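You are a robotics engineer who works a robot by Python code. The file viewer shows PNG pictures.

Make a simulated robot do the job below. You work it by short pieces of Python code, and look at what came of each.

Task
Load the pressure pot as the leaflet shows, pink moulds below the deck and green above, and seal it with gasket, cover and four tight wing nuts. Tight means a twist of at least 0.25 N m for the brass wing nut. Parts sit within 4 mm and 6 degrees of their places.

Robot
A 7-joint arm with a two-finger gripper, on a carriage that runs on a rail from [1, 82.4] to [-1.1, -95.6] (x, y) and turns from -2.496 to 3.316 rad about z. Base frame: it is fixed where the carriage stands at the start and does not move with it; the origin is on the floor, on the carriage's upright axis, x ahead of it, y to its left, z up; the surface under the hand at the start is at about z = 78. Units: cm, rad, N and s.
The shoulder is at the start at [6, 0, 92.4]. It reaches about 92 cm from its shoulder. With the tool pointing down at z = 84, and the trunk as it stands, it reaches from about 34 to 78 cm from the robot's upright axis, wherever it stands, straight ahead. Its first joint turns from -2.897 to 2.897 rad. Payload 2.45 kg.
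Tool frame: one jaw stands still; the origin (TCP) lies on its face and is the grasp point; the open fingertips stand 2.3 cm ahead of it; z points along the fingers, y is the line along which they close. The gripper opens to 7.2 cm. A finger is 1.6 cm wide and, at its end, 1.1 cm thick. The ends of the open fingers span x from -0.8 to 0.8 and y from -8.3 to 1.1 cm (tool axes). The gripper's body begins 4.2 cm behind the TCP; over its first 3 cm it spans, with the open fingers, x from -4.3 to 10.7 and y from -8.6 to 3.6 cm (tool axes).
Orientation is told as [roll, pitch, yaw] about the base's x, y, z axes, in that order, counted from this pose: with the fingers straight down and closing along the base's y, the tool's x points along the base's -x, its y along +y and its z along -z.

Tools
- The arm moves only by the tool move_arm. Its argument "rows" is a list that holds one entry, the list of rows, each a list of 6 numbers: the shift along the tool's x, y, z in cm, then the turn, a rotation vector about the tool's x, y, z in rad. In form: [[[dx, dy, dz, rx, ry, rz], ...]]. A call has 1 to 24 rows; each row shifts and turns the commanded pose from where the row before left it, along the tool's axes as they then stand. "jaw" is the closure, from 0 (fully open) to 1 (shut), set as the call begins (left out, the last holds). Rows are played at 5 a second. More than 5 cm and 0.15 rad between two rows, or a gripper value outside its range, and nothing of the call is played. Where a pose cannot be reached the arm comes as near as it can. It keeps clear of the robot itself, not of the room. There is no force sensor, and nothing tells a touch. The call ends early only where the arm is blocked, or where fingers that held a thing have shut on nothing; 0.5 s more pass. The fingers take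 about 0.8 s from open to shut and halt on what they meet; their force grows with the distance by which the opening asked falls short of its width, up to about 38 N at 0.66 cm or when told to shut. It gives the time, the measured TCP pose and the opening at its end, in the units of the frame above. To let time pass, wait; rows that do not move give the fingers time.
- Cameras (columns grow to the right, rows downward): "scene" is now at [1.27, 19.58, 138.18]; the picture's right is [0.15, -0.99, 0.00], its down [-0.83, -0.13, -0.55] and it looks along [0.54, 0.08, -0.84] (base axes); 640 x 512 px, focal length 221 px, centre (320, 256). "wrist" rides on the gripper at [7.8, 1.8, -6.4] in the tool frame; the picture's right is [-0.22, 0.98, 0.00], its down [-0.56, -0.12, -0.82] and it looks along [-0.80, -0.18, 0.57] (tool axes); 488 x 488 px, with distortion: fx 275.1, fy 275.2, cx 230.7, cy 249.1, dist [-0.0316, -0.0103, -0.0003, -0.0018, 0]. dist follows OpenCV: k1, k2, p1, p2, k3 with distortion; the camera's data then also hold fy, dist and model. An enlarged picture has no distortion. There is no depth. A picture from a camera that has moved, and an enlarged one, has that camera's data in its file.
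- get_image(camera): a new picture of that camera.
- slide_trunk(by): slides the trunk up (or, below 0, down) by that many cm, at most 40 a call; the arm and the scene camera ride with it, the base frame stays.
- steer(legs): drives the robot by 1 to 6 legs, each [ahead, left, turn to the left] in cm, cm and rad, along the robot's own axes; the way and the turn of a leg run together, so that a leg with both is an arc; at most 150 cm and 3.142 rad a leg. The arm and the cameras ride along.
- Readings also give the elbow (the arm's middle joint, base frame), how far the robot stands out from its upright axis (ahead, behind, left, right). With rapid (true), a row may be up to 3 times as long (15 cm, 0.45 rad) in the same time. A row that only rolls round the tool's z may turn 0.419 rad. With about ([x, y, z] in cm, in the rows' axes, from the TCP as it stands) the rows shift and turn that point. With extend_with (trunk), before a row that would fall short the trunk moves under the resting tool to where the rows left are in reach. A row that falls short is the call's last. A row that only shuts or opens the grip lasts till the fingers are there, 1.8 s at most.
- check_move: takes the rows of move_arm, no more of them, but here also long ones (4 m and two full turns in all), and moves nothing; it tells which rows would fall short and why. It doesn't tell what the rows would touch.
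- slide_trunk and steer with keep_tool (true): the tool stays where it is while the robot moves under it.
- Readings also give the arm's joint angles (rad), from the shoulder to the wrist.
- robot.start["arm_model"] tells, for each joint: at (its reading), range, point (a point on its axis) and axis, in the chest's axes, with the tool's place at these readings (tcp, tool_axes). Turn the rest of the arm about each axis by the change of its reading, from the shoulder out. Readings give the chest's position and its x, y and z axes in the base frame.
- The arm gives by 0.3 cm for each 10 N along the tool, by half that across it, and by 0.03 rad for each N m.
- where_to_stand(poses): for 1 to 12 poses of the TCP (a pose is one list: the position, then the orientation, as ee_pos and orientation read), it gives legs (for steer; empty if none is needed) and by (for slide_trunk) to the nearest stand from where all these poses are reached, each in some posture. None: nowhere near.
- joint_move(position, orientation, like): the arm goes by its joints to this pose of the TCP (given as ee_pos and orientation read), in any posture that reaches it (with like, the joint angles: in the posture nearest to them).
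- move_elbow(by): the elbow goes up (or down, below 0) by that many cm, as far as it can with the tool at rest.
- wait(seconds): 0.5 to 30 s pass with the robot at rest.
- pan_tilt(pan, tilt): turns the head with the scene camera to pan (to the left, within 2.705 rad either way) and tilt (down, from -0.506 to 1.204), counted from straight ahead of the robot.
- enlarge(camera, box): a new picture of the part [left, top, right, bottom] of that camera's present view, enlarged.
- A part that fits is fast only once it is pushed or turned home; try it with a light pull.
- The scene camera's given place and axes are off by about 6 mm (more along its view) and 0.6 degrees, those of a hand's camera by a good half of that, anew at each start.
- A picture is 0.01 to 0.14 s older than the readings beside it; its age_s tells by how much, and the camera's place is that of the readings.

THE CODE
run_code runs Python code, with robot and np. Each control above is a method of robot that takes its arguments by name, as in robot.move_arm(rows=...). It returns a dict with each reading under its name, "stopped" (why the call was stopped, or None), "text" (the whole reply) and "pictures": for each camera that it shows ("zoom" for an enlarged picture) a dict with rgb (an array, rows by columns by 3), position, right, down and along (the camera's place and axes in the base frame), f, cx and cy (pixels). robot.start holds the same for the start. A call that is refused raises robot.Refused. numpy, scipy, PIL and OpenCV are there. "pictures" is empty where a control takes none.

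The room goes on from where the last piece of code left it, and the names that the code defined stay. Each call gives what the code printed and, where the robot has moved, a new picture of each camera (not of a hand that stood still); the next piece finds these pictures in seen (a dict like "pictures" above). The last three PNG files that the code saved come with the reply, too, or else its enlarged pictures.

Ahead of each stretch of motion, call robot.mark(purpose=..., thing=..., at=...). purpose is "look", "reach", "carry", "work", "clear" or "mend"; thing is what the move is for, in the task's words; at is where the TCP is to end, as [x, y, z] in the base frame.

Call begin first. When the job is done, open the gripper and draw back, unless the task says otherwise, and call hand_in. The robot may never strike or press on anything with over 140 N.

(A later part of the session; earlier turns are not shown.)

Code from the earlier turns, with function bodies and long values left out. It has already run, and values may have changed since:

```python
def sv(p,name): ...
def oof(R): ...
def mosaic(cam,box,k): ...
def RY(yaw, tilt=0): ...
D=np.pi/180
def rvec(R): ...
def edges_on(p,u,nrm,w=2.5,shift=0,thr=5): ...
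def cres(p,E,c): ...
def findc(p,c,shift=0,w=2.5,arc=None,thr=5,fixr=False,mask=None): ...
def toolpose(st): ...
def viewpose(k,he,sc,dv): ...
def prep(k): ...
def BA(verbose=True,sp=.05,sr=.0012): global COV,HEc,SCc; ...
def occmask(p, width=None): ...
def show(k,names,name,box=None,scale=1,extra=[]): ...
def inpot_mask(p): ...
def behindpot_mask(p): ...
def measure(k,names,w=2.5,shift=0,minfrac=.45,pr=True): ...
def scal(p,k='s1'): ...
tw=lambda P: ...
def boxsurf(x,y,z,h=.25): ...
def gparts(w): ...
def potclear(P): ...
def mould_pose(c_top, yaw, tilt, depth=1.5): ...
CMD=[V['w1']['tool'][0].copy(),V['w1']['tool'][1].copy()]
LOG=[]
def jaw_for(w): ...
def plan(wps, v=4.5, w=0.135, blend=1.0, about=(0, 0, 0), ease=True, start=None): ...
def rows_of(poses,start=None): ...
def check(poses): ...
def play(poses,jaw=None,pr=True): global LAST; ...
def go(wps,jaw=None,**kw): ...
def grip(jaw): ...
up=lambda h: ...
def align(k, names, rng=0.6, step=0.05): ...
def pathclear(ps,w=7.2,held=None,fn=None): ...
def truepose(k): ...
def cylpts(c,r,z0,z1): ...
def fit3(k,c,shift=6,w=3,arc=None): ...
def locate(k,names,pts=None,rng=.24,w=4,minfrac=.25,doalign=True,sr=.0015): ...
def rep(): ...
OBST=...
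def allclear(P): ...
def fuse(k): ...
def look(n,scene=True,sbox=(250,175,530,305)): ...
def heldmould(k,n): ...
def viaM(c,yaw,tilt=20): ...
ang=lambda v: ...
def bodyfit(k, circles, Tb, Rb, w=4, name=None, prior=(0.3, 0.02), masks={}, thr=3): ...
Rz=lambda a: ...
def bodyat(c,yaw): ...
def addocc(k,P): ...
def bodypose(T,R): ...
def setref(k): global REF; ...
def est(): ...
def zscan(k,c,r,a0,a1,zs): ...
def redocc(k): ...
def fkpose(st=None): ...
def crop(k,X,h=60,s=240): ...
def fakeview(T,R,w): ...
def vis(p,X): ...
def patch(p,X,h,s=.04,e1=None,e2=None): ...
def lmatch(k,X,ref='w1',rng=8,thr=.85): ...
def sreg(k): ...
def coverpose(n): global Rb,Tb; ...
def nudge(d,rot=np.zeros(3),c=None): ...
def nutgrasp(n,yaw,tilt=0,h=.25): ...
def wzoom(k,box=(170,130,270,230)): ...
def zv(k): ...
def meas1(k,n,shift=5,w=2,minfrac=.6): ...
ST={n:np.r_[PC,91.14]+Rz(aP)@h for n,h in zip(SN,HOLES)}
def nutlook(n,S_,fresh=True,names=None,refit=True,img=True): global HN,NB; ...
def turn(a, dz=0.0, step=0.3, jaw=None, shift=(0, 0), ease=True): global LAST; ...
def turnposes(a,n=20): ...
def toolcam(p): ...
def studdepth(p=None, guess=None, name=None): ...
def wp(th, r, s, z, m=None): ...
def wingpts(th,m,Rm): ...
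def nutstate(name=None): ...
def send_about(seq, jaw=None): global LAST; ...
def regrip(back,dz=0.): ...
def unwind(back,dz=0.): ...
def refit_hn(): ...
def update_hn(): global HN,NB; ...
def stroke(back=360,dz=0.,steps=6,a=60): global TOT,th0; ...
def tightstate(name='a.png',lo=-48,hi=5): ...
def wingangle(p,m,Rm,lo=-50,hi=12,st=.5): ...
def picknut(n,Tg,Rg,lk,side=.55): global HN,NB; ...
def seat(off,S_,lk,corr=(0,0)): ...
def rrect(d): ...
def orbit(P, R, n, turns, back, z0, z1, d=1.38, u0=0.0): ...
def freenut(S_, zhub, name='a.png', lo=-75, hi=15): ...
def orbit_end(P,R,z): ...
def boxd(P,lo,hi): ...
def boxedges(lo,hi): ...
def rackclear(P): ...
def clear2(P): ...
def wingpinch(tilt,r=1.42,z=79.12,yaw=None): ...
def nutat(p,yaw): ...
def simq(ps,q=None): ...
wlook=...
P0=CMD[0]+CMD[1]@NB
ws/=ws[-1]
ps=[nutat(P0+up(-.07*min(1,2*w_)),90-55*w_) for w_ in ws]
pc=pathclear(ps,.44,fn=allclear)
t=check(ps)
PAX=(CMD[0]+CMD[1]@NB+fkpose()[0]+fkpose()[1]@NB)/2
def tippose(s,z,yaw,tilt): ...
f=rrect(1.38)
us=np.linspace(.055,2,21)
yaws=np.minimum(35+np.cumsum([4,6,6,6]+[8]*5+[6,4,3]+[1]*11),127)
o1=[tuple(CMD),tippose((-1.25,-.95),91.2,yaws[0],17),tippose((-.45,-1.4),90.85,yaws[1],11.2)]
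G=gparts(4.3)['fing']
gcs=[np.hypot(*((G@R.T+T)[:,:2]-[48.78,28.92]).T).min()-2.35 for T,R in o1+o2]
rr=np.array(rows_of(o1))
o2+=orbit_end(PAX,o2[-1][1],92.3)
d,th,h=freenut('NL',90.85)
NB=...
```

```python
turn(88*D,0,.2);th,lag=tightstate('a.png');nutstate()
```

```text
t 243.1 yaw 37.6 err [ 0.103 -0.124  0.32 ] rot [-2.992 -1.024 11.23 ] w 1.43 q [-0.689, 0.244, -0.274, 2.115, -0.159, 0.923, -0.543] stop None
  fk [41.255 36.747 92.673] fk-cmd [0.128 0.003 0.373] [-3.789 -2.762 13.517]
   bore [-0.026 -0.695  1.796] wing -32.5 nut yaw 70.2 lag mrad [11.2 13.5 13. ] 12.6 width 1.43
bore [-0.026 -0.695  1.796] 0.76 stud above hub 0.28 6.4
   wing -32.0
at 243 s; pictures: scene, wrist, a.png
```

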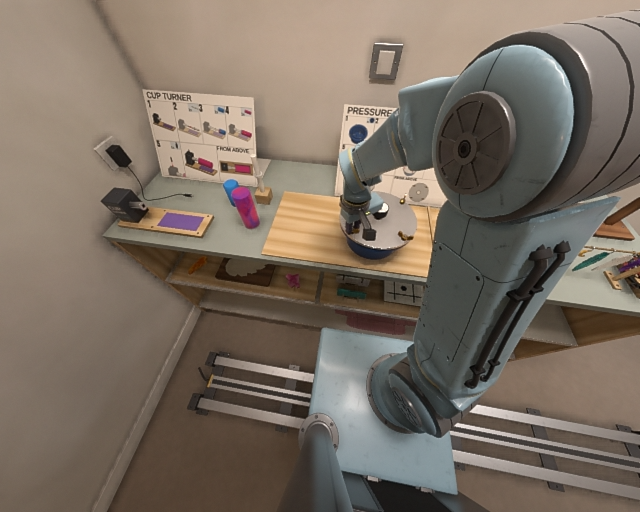

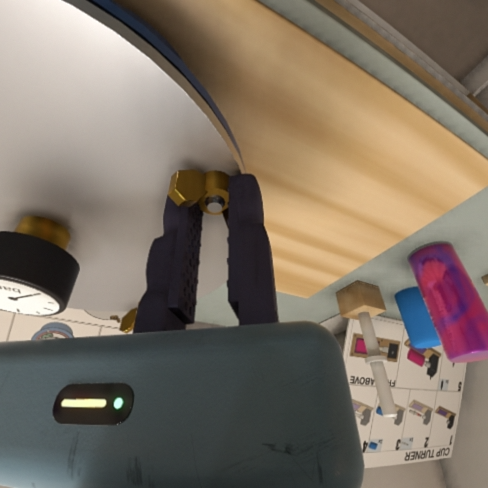

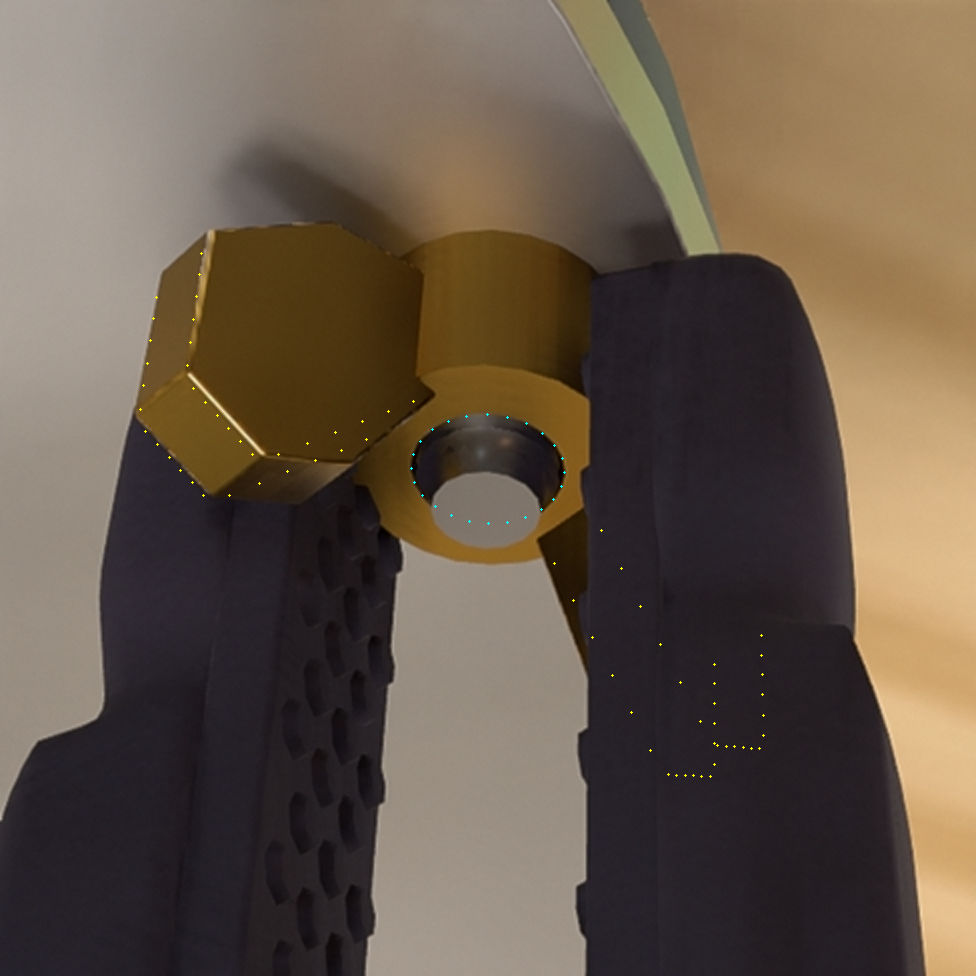

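```python
turn(9*D,0,.06,ease=False);th,lag=tightstate('a.png')
if lag>11:
    robot.mark(purpose='clear',thing='wing nut',at=[39,37,104]);grip(jaw_for(4.0));rep();th,lag=tightstate('b.png')
# the record of nut 1, for comparison
for i,L in enumerate(LOG):
    if np.linalg.norm(L['T'][:2]-ST['FL'][:2])<1.2 and L['T'][2]<93:print(i,L['T'],L['w'],round(oof(L['cmd'][1])[2]/D,1),(rvec(L['R']@L['cmd'][1].T)*1e3).round(1),L['q'])
```

```text
t 244.0 yaw 28.8 err [0.142 0.011 0.43 ] rot [-0.952  1.759 14.308] w 1.43 q [-0.707, 0.25, -0.298, 2.11, -0.145, 0.93, -0.405] stop None
  fk [41.344 36.807 92.63 ] fk-cmd [ 0.126 -0.001  0.33 ] [-1.347  2.999 14.346]
   bore [-0.014 -0.711  1.796] wing -34.5 nut yaw 63.4 lag mrad [14.3 14.3 16.8] 15.2 width 1.43
t 244.8 T [41.34 36.87 92.72] err [0.122 0.061 0.42 ] rot [-2.851  7.541 -5.696] w 3.97 q [-0.709, 0.251, -0.3, 2.108, -0.143, 0.934, -0.389] chest [0.05, 19.9, 92.36] cmd-fk [ 0.008 19.836 92.002] stop None
  fk [41.34  36.863 92.648] fk-cmd [0.122 0.054 0.348] [-0.587  5.532 -4.846]
   bore [-0.034 -0.766  1.796] wing -35.5 nut yaw 63.2 lag mrad [-5.7 -4.8 -3.2] -4.6 width 3.97
57 [55.94 35.29 92.81] 2.89 165.0 [-1.9  0.5 -4.8] [-0.972  0.757 -1.086  1.656  0.319  1.395  2.716]
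58 [56.08 35.19 92.88] 2.89 165.0 [-5.3 -0.6 -4.8] [ 0.021  0.55   0.476  1.653 -0.616  1.187 -2.655]
60 [56.08 35.02 92.66] 2.91 165.0 [ 0.3  1.  -4.8] [-0.998  0.805 -1.162  1.656  0.365  1.447  2.646]
61 [55.91 35.19 92.58] 2.91 165.0 [-1.7  1.5 -0.8] [-0.002  0.543  0.44   1.663 -0.586  1.169 -2.672]
62 [55.85 35.25 92.75] 1.43 165.0 [-1.7  1.5 -0.8] [-0.002  0.543  0.44   1.662 -0.586  1.168 -2.67 ]
63 [55.94 35.12 92.57] 2.92 165.0 [-0.4  2.2 -2.8] [-1.025  0.857 -1.237  1.662  0.41   1.497  2.574]
64 [55.99 35.24 92.21] 2.92 165.0 [-5.3 -0.6 -1.8] [-0.049  0.541  0.372  1.662 -0.546  1.155 -2.697]
65 [55.98 35.19 92.29] 1.43 165.0 [-8.2  0.2 -3.8] [-0.051  0.541  0.37   1.662 -0.548  1.155 -2.691]
66 [55.44 35.69 92.16] 3.08 98.0 [ 2.7  2.4 -1.4] [-1.047  1.41  -1.892  1.679  0.468  2.384  2.983]
at 245 s; pictures: scene, wrist, a.png, b.png
```

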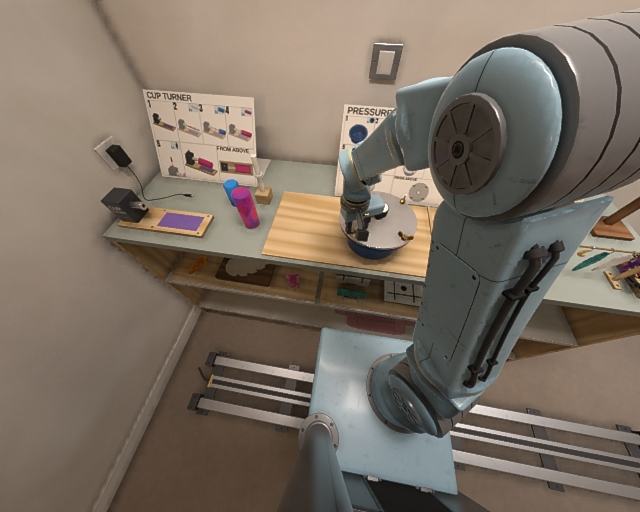

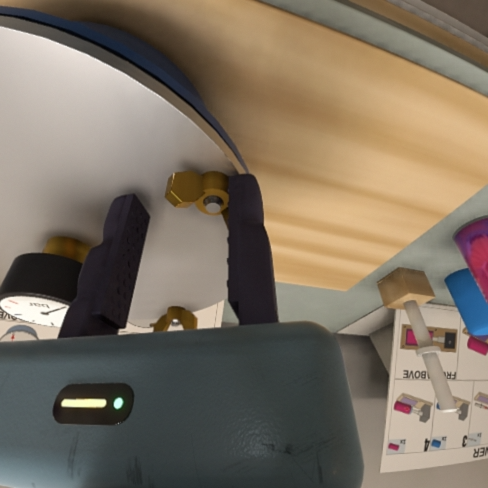

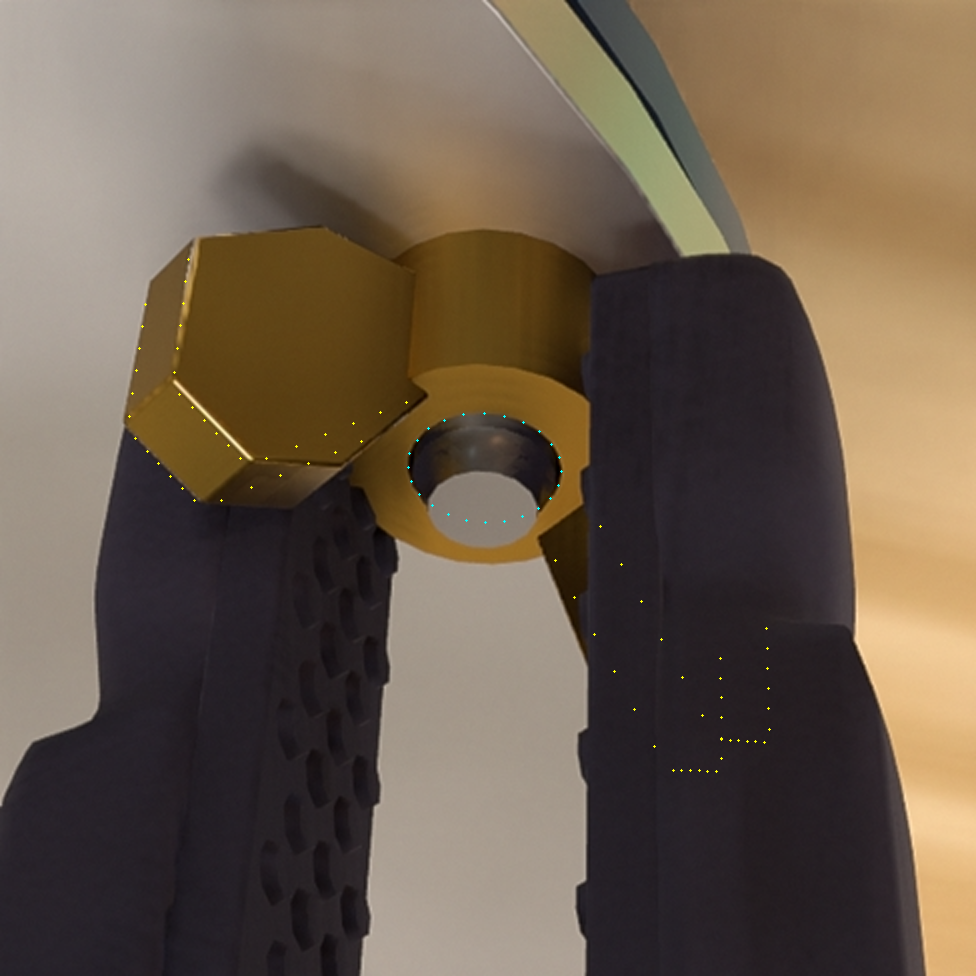

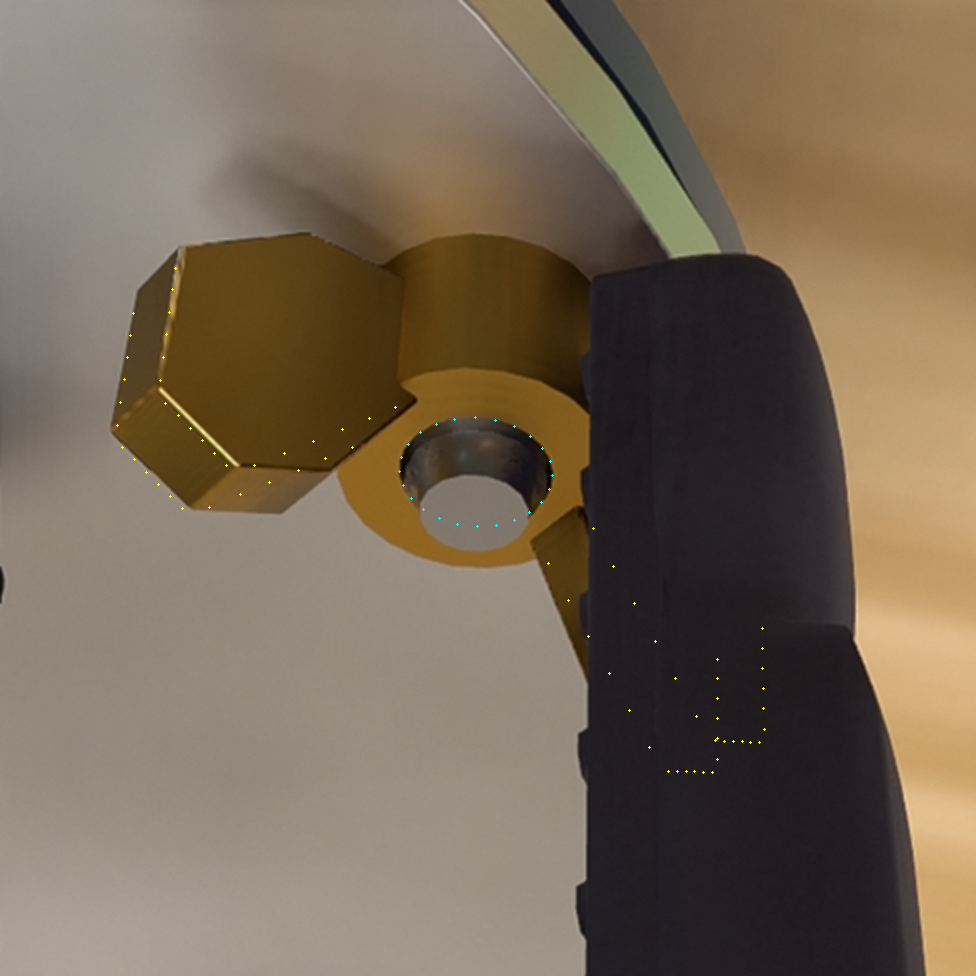

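```python
OBST['nNL']=(ST['NL'][0],ST['NL'][1],2.2,92.1)
T,R=CMD;p0=(T+R[:,1]*.5+up(.4),R);E=np.array([37.5,28,107.])
ps=[p0]+plan([(T+R[:,1]*.8+up(5),R,3.5),(E,RY(12*D))],blend=1.6,start=p0)
print(pathclear(ps[:3],6.2,fn=lambda P:np.hypot(P[:,0]-48.78,P[:,1]-28.92)-2.35)['fing'])
save=list(CMD);CMD[:]=ps[2];pc=pathclear(ps[3:],6.2,fn=allclear);CMD[:]=save;t=check(ps);print(len(ps),pc,t)
if t.startswith('every') and min(pc.values())>.6:
    robot.mark(purpose='clear',thing='wing nut',at=E.tolist());play(ps,jaw_for(6.2));rep()
    look(56);locate('w56',['cv','dl'],w=3,rng=.24,minfrac=.3)
    ex=[wingpts(0,np.r_[ST[s][:2],90.83],RY(a*D))[0] for s,a in(('FL',130),('NR',71),('FR',159),('NL',63.3))]
    show('w56',['cv'],'a.png',extra=ex);show('s56',['cv','dl'],'b.png',(450,40,1150,560),2,extra=ex);sv(mosaic('scene',(80,70,640,340),3),'c.png')
```

```text
1.29
8 {'fing': 2.2, 'body': 7.32, 'cam': 12.47, 'conn': 9.33, 'wrist': 11.07} every row is in reach
t 246.9 T [ 37.66  28.13 107.31] err [0.16 0.13 0.31] rot [-3.706 -1.807 -1.442] w 6.17 q [-0.654, -0.079, -0.363, 2.0, -0.447, 1.442, -0.321] chest [0.07, 19.9, 92.36] cmd-fk [ 0.05  19.707 92.097] stop None
  fk [ 37.58   28.183 107.253] fk-cmd [0.08  0.183 0.253] [-2.728  1.111 -2.218]
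w56 align [ 0.06 -0.04 -0.04] 7.25
w56 cv:0.82 dl:1.00
w56 dv [ 0.056 -0.022 -0.034] [-0.436  0.19  -0.099] cost 3.4 true [ 37.667  28.149 107.219] true-cmd [0.167 0.149 0.219] [-3.616 -0.012 -1.295]
at 247 s; pictures: scene, wrist, a.png, b.png, c.png
```

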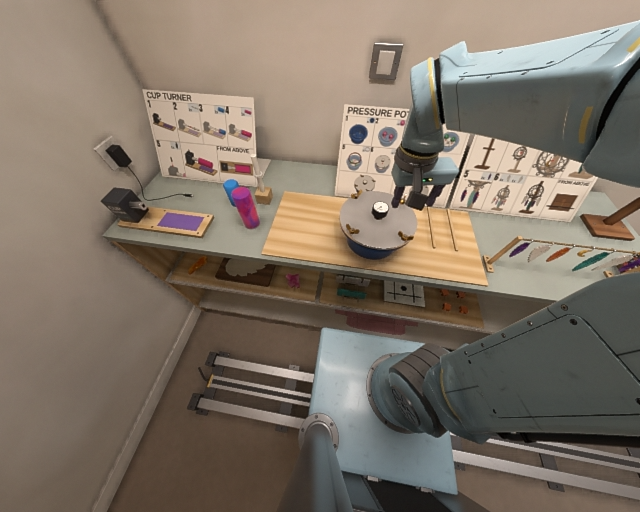

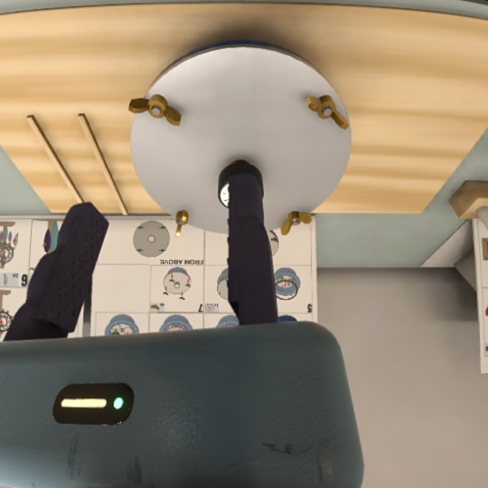

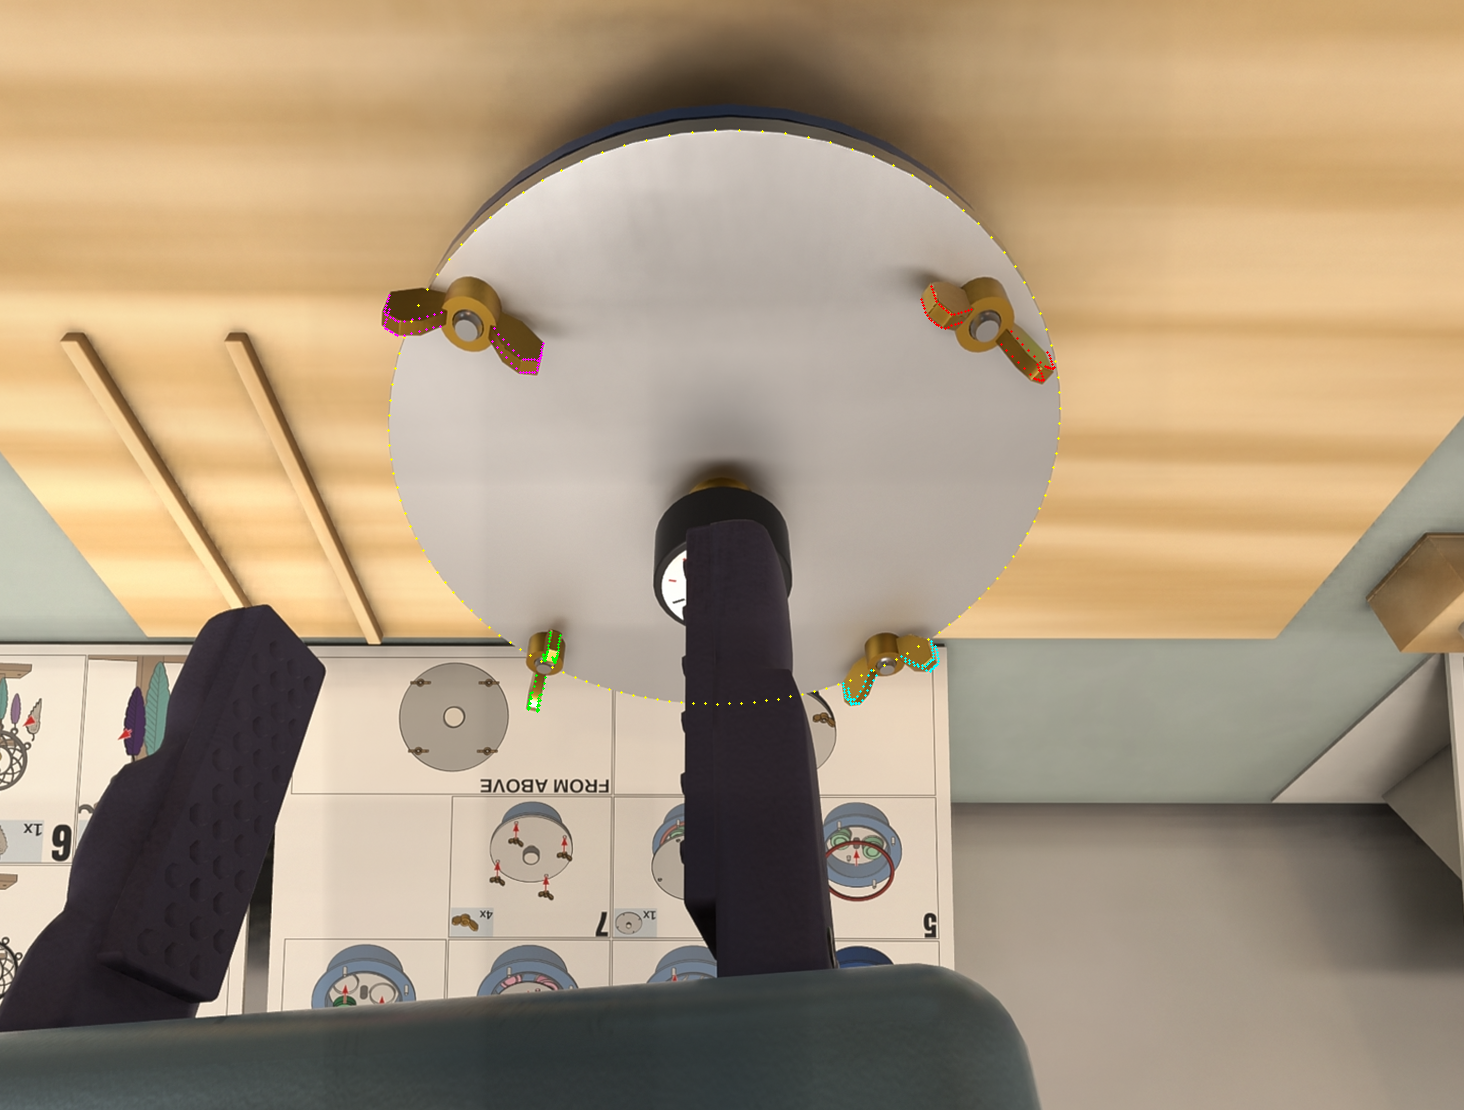

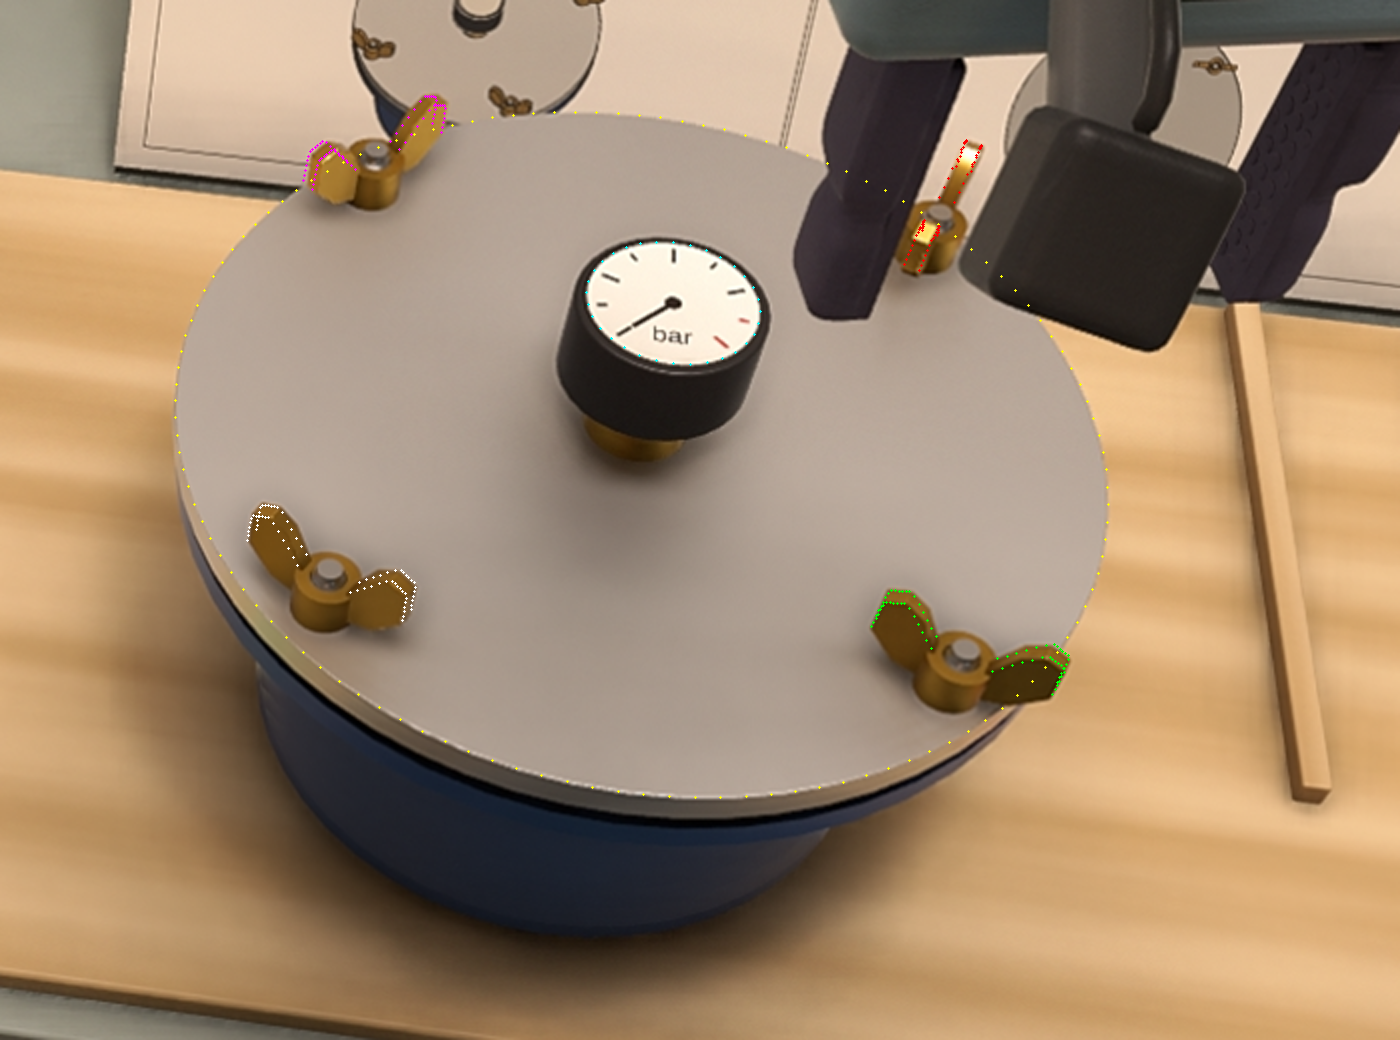

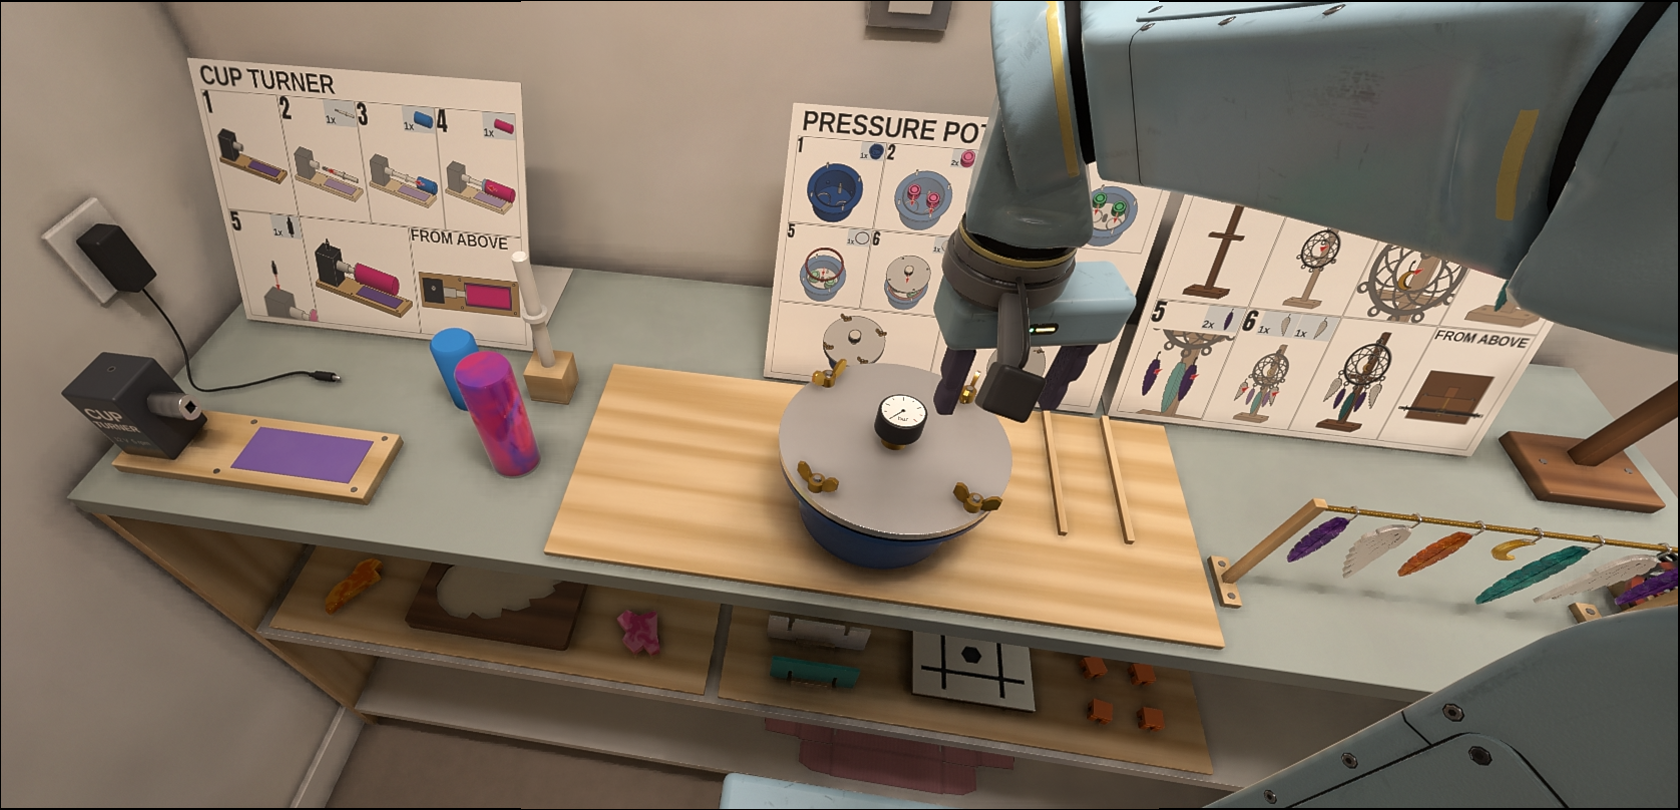

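Request:
hand_in()

```text
Handed in.
```

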